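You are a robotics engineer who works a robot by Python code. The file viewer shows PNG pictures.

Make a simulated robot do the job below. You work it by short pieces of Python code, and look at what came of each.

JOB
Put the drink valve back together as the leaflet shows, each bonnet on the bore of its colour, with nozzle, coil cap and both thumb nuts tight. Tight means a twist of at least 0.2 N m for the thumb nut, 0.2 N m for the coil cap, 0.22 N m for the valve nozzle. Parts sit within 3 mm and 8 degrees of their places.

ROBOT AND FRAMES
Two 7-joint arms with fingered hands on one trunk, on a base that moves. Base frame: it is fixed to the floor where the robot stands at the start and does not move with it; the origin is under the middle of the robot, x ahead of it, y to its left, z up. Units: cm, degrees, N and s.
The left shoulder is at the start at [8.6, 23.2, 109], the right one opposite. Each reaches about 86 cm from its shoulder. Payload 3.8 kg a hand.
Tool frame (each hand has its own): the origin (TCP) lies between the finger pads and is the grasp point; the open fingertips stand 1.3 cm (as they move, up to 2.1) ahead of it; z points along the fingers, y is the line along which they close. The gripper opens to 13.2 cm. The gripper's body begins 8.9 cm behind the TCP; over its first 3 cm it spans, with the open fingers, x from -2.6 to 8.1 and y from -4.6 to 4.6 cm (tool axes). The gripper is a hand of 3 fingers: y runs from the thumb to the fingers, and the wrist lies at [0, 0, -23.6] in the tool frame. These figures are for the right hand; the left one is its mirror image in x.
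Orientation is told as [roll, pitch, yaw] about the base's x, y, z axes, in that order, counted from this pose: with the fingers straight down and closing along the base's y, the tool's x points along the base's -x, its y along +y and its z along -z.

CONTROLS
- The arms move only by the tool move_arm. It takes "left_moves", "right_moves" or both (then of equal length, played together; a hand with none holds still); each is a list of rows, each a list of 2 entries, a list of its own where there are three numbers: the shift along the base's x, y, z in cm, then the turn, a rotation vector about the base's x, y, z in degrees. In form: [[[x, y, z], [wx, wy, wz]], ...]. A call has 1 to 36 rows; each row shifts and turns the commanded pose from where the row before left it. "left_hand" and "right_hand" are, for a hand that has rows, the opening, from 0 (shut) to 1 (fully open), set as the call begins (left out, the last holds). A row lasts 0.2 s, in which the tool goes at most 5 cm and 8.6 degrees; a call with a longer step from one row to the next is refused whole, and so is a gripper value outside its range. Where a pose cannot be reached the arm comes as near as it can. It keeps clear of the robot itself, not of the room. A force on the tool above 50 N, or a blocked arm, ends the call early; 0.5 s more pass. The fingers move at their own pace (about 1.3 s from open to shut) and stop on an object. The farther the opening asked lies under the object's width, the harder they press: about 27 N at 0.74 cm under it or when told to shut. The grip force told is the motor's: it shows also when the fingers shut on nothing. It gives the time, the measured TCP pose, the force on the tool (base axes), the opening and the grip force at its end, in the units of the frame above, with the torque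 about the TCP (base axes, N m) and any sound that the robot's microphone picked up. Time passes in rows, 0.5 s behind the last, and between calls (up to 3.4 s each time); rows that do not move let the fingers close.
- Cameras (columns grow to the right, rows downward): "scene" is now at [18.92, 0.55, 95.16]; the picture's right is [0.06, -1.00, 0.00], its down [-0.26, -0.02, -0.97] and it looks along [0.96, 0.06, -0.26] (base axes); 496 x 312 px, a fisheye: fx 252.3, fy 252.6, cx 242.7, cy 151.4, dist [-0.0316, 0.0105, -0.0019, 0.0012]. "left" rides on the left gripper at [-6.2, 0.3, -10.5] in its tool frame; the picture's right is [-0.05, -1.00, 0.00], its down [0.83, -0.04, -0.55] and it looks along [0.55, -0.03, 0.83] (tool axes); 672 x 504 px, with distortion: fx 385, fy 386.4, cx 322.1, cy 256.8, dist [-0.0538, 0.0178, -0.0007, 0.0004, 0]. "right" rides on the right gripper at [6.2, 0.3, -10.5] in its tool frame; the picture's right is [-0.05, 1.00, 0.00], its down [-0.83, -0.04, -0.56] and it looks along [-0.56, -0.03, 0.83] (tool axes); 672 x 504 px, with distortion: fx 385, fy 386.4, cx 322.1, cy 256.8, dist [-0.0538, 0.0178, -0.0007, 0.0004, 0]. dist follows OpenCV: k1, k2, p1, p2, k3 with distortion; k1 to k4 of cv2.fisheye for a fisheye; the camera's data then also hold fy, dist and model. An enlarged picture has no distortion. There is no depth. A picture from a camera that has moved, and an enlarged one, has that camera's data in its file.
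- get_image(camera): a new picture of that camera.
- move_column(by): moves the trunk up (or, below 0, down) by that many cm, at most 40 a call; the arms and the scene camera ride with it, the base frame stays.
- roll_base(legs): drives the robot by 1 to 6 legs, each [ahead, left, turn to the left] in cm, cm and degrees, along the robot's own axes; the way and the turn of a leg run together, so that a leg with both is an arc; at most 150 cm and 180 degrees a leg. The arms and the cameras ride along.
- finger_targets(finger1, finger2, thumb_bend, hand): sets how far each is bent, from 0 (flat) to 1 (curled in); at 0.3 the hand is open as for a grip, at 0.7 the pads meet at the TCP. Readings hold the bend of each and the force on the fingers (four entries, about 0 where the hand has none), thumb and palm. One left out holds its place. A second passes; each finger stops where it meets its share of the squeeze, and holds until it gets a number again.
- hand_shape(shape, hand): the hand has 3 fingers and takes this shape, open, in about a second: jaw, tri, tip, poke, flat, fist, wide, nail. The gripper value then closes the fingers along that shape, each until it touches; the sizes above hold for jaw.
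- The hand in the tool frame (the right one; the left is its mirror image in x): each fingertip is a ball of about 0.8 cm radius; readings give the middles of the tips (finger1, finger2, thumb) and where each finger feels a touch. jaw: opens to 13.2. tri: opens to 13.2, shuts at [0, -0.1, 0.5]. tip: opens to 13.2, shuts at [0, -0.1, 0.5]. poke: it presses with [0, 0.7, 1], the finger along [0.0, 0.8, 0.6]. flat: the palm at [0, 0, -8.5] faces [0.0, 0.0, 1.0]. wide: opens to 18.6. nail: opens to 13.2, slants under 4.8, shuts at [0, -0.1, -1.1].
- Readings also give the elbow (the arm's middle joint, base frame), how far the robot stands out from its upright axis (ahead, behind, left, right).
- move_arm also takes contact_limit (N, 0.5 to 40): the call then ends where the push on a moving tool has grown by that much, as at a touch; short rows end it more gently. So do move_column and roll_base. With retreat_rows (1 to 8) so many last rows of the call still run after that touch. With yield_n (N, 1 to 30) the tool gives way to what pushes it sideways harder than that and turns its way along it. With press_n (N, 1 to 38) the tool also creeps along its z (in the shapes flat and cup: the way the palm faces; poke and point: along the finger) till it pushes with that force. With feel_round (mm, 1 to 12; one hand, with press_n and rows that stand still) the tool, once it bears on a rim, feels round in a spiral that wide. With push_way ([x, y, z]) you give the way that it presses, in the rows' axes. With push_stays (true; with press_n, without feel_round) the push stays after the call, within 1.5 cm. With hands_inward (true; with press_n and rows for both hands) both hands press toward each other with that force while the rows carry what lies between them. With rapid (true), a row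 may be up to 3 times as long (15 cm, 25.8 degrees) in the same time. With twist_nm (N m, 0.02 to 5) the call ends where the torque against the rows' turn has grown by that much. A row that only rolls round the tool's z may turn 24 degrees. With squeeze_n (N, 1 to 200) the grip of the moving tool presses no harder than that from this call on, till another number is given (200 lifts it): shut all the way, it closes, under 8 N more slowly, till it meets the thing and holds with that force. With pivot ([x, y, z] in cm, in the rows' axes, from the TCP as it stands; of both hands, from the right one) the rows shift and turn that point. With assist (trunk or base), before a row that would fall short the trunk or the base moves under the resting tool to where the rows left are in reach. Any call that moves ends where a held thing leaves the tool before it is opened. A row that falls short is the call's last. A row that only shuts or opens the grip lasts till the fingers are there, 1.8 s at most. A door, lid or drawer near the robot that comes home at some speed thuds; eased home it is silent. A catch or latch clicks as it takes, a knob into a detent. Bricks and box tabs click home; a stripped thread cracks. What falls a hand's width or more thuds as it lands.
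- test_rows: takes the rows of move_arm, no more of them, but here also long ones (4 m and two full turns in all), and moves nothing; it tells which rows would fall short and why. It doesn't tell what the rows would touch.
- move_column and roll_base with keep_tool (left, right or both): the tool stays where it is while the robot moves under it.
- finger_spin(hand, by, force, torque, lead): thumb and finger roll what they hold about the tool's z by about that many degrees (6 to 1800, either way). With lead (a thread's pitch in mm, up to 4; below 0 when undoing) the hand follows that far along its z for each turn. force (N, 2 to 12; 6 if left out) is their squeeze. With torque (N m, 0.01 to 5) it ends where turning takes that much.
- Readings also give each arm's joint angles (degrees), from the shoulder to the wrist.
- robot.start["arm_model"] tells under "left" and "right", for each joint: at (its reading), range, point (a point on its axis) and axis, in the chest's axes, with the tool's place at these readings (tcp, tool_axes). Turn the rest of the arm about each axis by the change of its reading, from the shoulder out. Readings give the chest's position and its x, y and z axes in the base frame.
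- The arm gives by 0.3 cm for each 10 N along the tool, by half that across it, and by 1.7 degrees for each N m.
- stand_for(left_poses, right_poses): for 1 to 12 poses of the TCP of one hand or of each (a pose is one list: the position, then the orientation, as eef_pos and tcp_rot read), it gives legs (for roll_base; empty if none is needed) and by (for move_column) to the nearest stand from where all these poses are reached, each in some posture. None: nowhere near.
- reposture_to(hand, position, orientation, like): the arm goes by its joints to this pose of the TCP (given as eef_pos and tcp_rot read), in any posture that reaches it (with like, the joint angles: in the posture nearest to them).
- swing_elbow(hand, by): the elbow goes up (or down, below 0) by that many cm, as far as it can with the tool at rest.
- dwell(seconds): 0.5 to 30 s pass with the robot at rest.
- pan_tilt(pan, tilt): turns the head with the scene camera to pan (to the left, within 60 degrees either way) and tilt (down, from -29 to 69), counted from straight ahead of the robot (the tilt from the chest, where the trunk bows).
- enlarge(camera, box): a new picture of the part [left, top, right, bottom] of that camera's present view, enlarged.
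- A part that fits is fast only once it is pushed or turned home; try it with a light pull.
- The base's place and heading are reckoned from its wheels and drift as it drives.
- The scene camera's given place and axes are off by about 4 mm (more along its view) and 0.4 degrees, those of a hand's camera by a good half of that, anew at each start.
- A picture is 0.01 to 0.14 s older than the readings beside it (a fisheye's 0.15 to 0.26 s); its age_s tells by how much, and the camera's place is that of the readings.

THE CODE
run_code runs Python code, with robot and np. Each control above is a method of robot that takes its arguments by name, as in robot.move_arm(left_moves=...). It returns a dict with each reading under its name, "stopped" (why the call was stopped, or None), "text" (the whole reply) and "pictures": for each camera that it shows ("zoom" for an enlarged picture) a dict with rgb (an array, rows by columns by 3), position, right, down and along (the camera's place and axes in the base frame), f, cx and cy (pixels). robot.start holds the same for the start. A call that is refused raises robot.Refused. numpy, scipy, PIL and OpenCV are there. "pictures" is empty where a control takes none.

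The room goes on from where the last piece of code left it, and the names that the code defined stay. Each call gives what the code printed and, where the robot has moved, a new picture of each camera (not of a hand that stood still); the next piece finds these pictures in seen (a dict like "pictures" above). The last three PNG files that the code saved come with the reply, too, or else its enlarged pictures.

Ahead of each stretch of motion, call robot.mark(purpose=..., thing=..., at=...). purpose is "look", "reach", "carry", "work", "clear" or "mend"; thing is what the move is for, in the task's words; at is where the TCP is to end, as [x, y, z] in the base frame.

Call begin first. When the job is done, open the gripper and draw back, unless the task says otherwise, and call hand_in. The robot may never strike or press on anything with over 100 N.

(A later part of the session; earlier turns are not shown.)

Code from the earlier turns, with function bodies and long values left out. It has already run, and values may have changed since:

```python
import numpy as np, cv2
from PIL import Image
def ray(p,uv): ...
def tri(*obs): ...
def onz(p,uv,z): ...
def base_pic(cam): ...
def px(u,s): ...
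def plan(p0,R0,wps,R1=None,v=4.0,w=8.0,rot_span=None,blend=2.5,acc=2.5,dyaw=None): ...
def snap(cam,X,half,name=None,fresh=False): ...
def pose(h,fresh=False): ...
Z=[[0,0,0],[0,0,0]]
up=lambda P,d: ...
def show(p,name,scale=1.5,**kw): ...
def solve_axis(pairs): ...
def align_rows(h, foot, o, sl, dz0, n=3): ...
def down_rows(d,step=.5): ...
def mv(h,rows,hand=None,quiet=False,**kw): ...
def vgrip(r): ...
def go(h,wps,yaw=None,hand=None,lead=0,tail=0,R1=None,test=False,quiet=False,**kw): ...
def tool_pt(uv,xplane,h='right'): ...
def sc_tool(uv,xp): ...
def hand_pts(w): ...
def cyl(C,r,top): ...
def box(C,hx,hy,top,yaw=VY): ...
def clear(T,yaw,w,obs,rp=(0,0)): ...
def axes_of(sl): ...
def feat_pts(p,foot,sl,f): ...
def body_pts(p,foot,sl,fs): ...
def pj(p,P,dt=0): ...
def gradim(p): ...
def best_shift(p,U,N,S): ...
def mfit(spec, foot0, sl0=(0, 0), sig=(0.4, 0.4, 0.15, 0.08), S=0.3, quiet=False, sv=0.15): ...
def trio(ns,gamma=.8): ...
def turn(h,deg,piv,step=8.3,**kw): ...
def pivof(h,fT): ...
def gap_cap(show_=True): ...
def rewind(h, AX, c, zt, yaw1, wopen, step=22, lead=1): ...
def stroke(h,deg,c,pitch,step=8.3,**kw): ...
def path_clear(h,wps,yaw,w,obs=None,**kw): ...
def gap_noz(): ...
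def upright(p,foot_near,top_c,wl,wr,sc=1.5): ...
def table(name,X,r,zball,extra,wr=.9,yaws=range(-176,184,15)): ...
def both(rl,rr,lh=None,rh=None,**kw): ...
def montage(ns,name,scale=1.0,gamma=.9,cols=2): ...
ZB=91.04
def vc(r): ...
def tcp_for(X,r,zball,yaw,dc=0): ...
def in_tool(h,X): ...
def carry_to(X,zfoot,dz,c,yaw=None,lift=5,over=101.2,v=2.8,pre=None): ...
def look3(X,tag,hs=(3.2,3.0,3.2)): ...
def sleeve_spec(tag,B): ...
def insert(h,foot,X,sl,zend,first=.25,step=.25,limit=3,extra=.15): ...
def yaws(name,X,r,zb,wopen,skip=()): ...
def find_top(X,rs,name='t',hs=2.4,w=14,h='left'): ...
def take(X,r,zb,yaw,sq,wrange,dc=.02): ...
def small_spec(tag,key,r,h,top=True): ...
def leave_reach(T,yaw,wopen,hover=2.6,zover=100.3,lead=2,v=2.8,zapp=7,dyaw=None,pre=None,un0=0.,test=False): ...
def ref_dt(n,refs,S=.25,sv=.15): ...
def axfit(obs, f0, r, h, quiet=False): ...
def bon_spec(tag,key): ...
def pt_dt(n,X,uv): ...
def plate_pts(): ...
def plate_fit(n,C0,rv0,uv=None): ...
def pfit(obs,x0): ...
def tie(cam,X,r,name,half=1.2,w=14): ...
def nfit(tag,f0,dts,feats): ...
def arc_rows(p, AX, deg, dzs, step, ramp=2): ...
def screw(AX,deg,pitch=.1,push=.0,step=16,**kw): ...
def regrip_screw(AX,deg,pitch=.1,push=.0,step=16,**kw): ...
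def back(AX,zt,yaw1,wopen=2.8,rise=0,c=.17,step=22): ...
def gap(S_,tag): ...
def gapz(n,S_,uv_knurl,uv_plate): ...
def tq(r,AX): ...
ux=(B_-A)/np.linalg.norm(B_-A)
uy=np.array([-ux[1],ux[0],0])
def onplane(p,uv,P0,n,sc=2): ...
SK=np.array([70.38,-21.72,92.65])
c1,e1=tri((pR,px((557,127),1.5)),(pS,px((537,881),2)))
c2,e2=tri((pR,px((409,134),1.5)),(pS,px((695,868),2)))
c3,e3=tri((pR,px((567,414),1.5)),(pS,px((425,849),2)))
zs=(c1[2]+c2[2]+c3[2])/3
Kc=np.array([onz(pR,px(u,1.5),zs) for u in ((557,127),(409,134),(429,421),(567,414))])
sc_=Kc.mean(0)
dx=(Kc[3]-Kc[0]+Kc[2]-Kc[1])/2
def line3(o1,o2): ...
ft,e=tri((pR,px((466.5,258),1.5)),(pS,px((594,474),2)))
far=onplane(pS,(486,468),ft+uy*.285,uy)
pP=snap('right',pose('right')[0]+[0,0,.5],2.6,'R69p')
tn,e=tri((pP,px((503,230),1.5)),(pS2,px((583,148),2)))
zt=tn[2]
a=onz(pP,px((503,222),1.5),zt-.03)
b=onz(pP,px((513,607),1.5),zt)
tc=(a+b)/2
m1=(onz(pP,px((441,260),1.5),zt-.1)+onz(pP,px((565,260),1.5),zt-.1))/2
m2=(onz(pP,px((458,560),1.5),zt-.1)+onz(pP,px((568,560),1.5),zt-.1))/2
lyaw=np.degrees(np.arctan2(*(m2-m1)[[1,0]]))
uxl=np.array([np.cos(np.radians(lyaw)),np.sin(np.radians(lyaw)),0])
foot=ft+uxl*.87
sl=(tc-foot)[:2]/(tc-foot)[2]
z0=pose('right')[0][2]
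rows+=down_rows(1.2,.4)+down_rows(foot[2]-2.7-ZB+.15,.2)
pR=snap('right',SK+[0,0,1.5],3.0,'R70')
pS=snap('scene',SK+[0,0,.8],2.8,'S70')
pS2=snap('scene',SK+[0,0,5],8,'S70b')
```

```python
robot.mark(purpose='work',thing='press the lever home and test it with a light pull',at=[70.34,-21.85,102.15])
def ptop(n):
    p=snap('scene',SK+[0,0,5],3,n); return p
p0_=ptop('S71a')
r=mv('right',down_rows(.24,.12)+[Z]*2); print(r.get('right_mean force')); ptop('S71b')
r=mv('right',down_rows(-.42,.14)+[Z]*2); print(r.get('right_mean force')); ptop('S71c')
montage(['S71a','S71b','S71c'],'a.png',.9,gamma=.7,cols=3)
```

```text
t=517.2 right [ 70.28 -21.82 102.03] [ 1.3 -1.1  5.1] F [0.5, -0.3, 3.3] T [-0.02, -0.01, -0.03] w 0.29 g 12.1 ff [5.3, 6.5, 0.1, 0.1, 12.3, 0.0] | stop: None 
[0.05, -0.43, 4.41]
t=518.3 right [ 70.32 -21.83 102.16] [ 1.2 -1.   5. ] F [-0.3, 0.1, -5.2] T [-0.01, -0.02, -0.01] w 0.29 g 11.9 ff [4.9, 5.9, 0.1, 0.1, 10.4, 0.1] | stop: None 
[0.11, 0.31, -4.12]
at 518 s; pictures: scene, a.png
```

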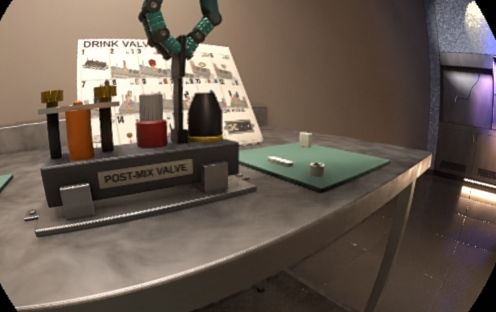

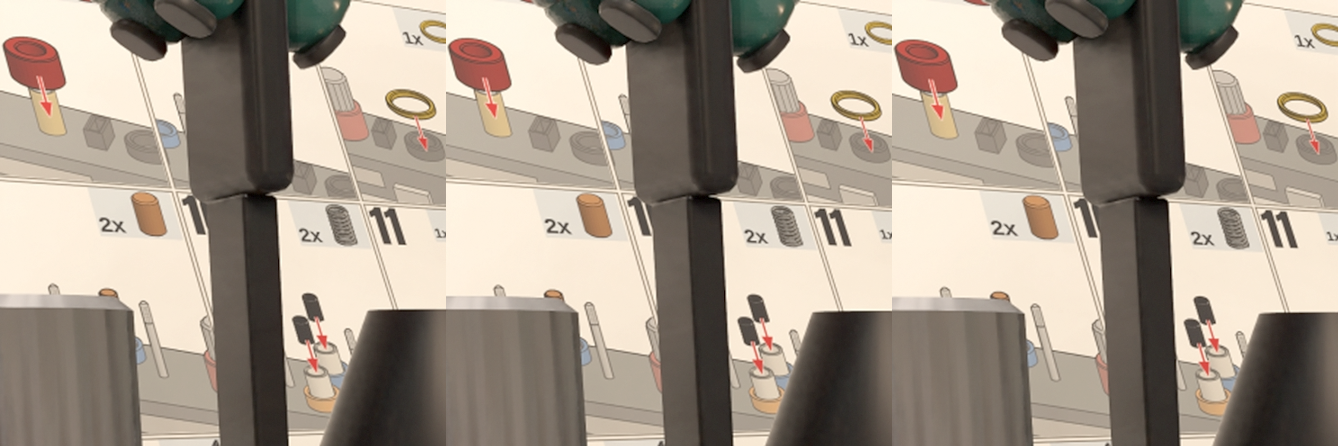

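```python
p,R=pose('right')
E=np.array([62,-31,110.])
rows=[[[0,0,-.17],[0,0,0]],Z]+plan(p,R,[up(p,5.5),E],None,v=2.8,blend=1.8)+[Z]
print(robot.test_rows(right_moves=rows)['text'])
robot.mark(purpose='clear',thing='finished valve',at=E.tolist())
r=mv('right',rows,hand=7/13.2,squeeze_n=200)
pS=snap('scene',[69.8,-16.5,95.5],12.5,'S72'); show(pS,'a.png',2.2,gamma=.8)
pR=snap('right',[69.8,-17,95],11,'R72'); show(pR,'b.png',1.6,gamma=.8)
base_pic('left');
```

```text
every row is in reach
right fingertips at the last pose, as now bent (base frame): [[60.6, -30.0, 109.6], [63.0, -29.9, 109.7], [62.0, -32.0, 109.7]]
t=521.1 right [ 62.03 -30.89 110.06] [ 1.2 -1.   5.1] F [0.8, -0.5, -0.2] T [0.0, -0.02, -0.01] w 6.96 g 0.2 ff [0.0, 0.1, 0.0, 0.1, 0.0, 0.0] | stop: None 
Traceback (most recent call last):
  File "code195", line 8, in <module>
    pS=snap('scene',[69.8,-16.5,95.5],12.5,'S72'); show(pS,'a.png',2.2,gamma=.8)
  File "code22", line 16, in snap
    q=_snap(cam,X,half,name,fresh); return fix(q)
                                           ~~~^^^
  File "code19", line 21, in fix
    k=skey(p); t,R=cpose(k,E[k[0]],STD.get(k,np.zeros(6)))
                           ~^^^^^^
IndexError: only integers, slices (`:`), ellipsis (`...`), numpy.newaxis (`None`) and integer or boolean arrays are valid indices
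at 521 s; pictures: scene, right, 1047_zoom.png
```

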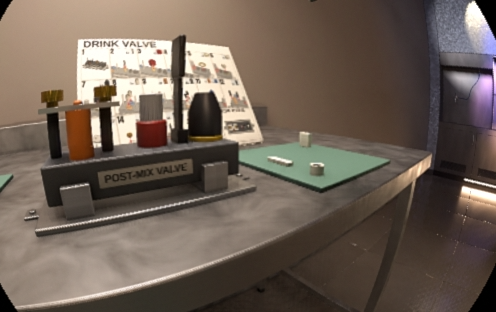

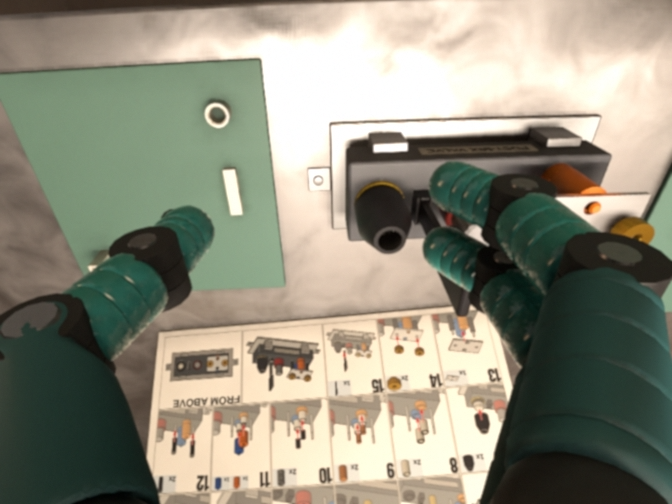

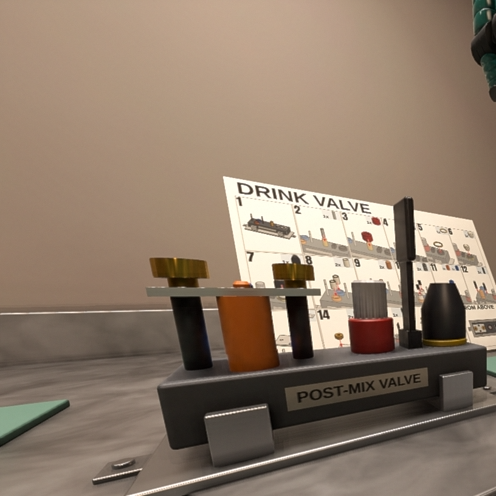

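```python
def big(cam,box,f,flip=False,s=1.8):
    q=robot.enlarge(camera=cam,box=box)['pictures']['zoom']['rgb']; q=q[::-1,::-1] if flip else q
    im=Image.fromarray(np.ascontiguousarray(q)); im.resize((int(im.width*s),int(im.height*s)),Image.LANCZOS).save(f)
big('right',[160,315,390,410],'a.png',True)
big('scene',[110,25,250,165],'b.png',s=2)
big('scene',[30,75,130,175],'c.png',s=2)
```

```text
at 521 s; pictures: a.png, b.png, c.png
```

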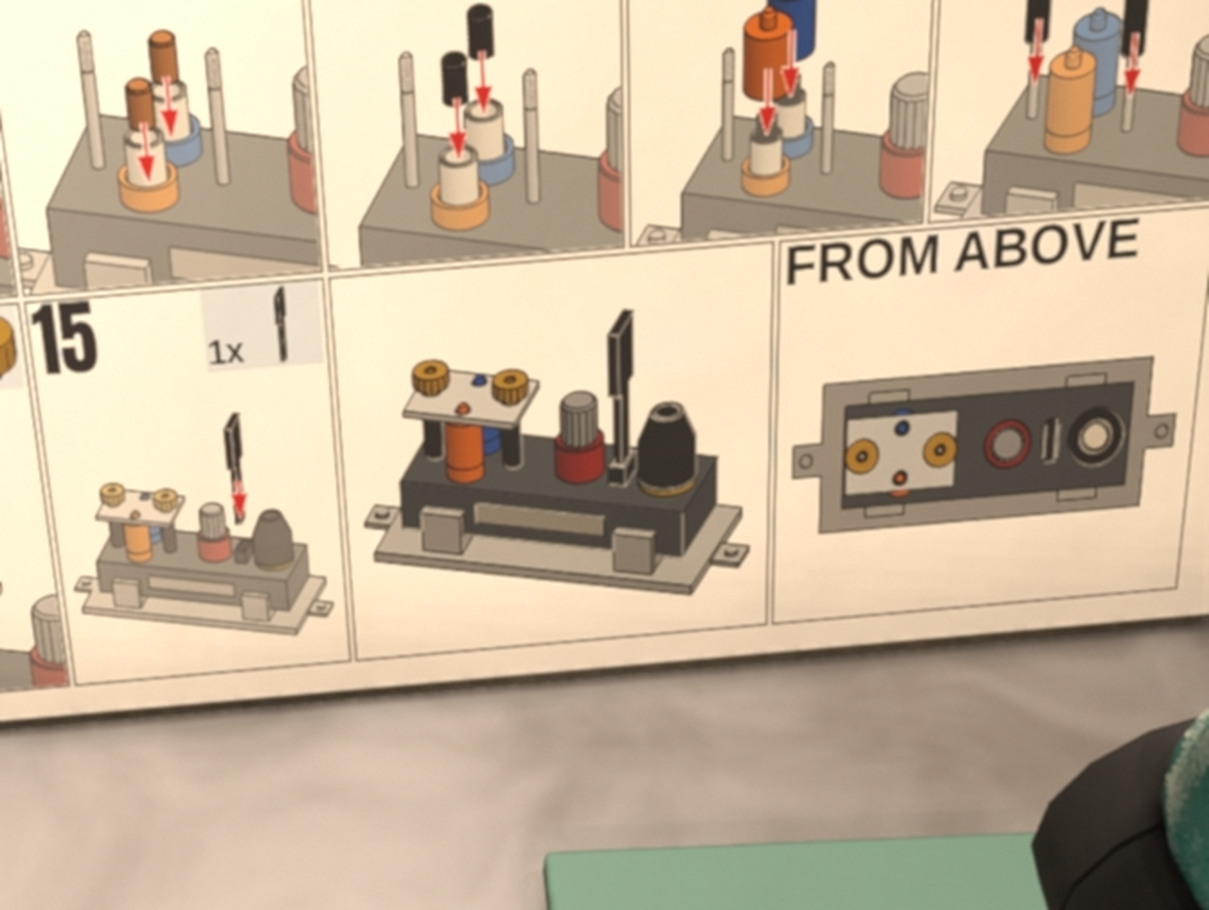

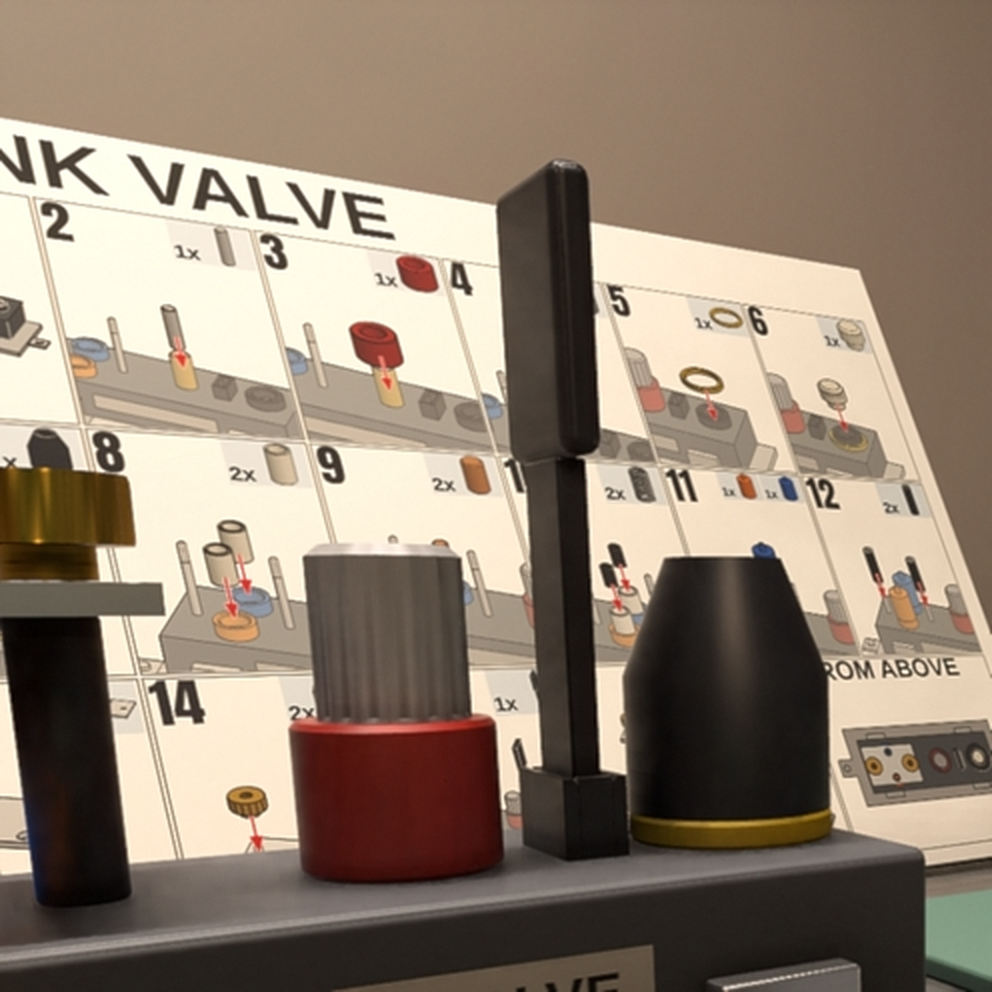

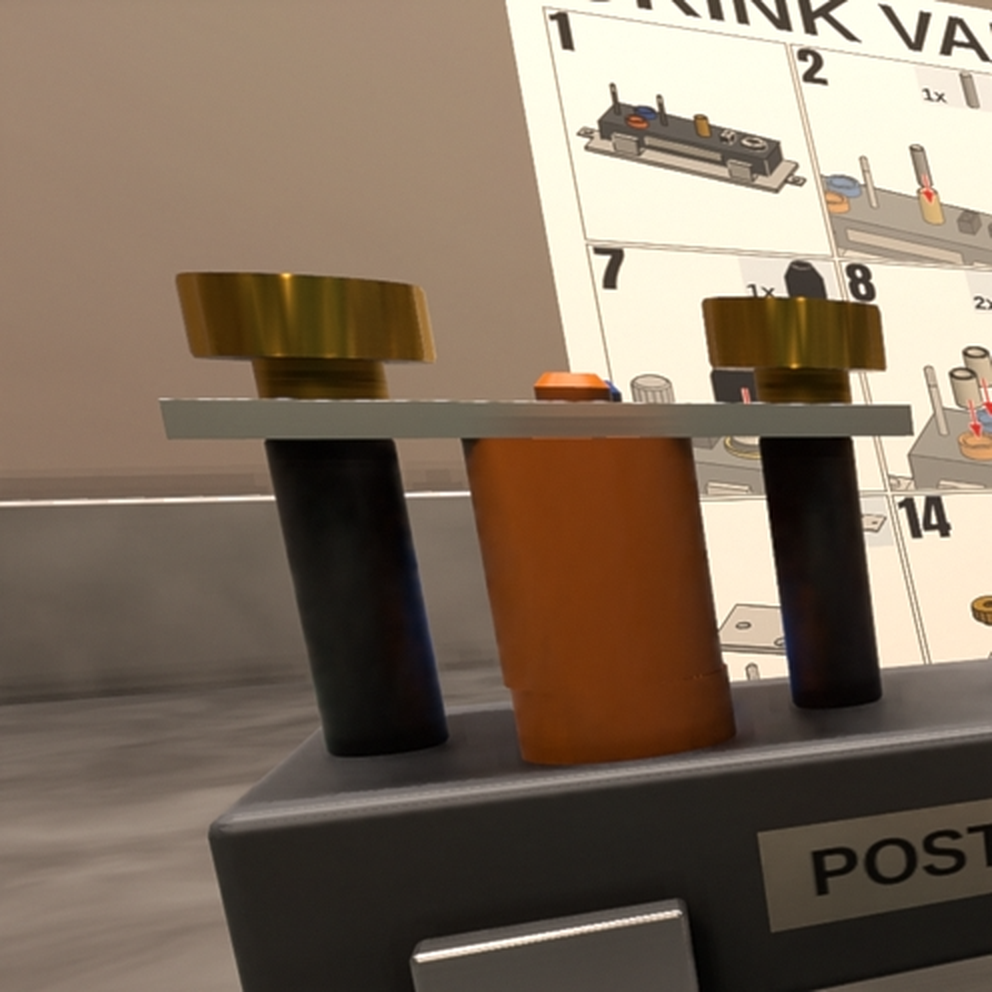

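Request:
hand_in()

```text
Handed in.
```

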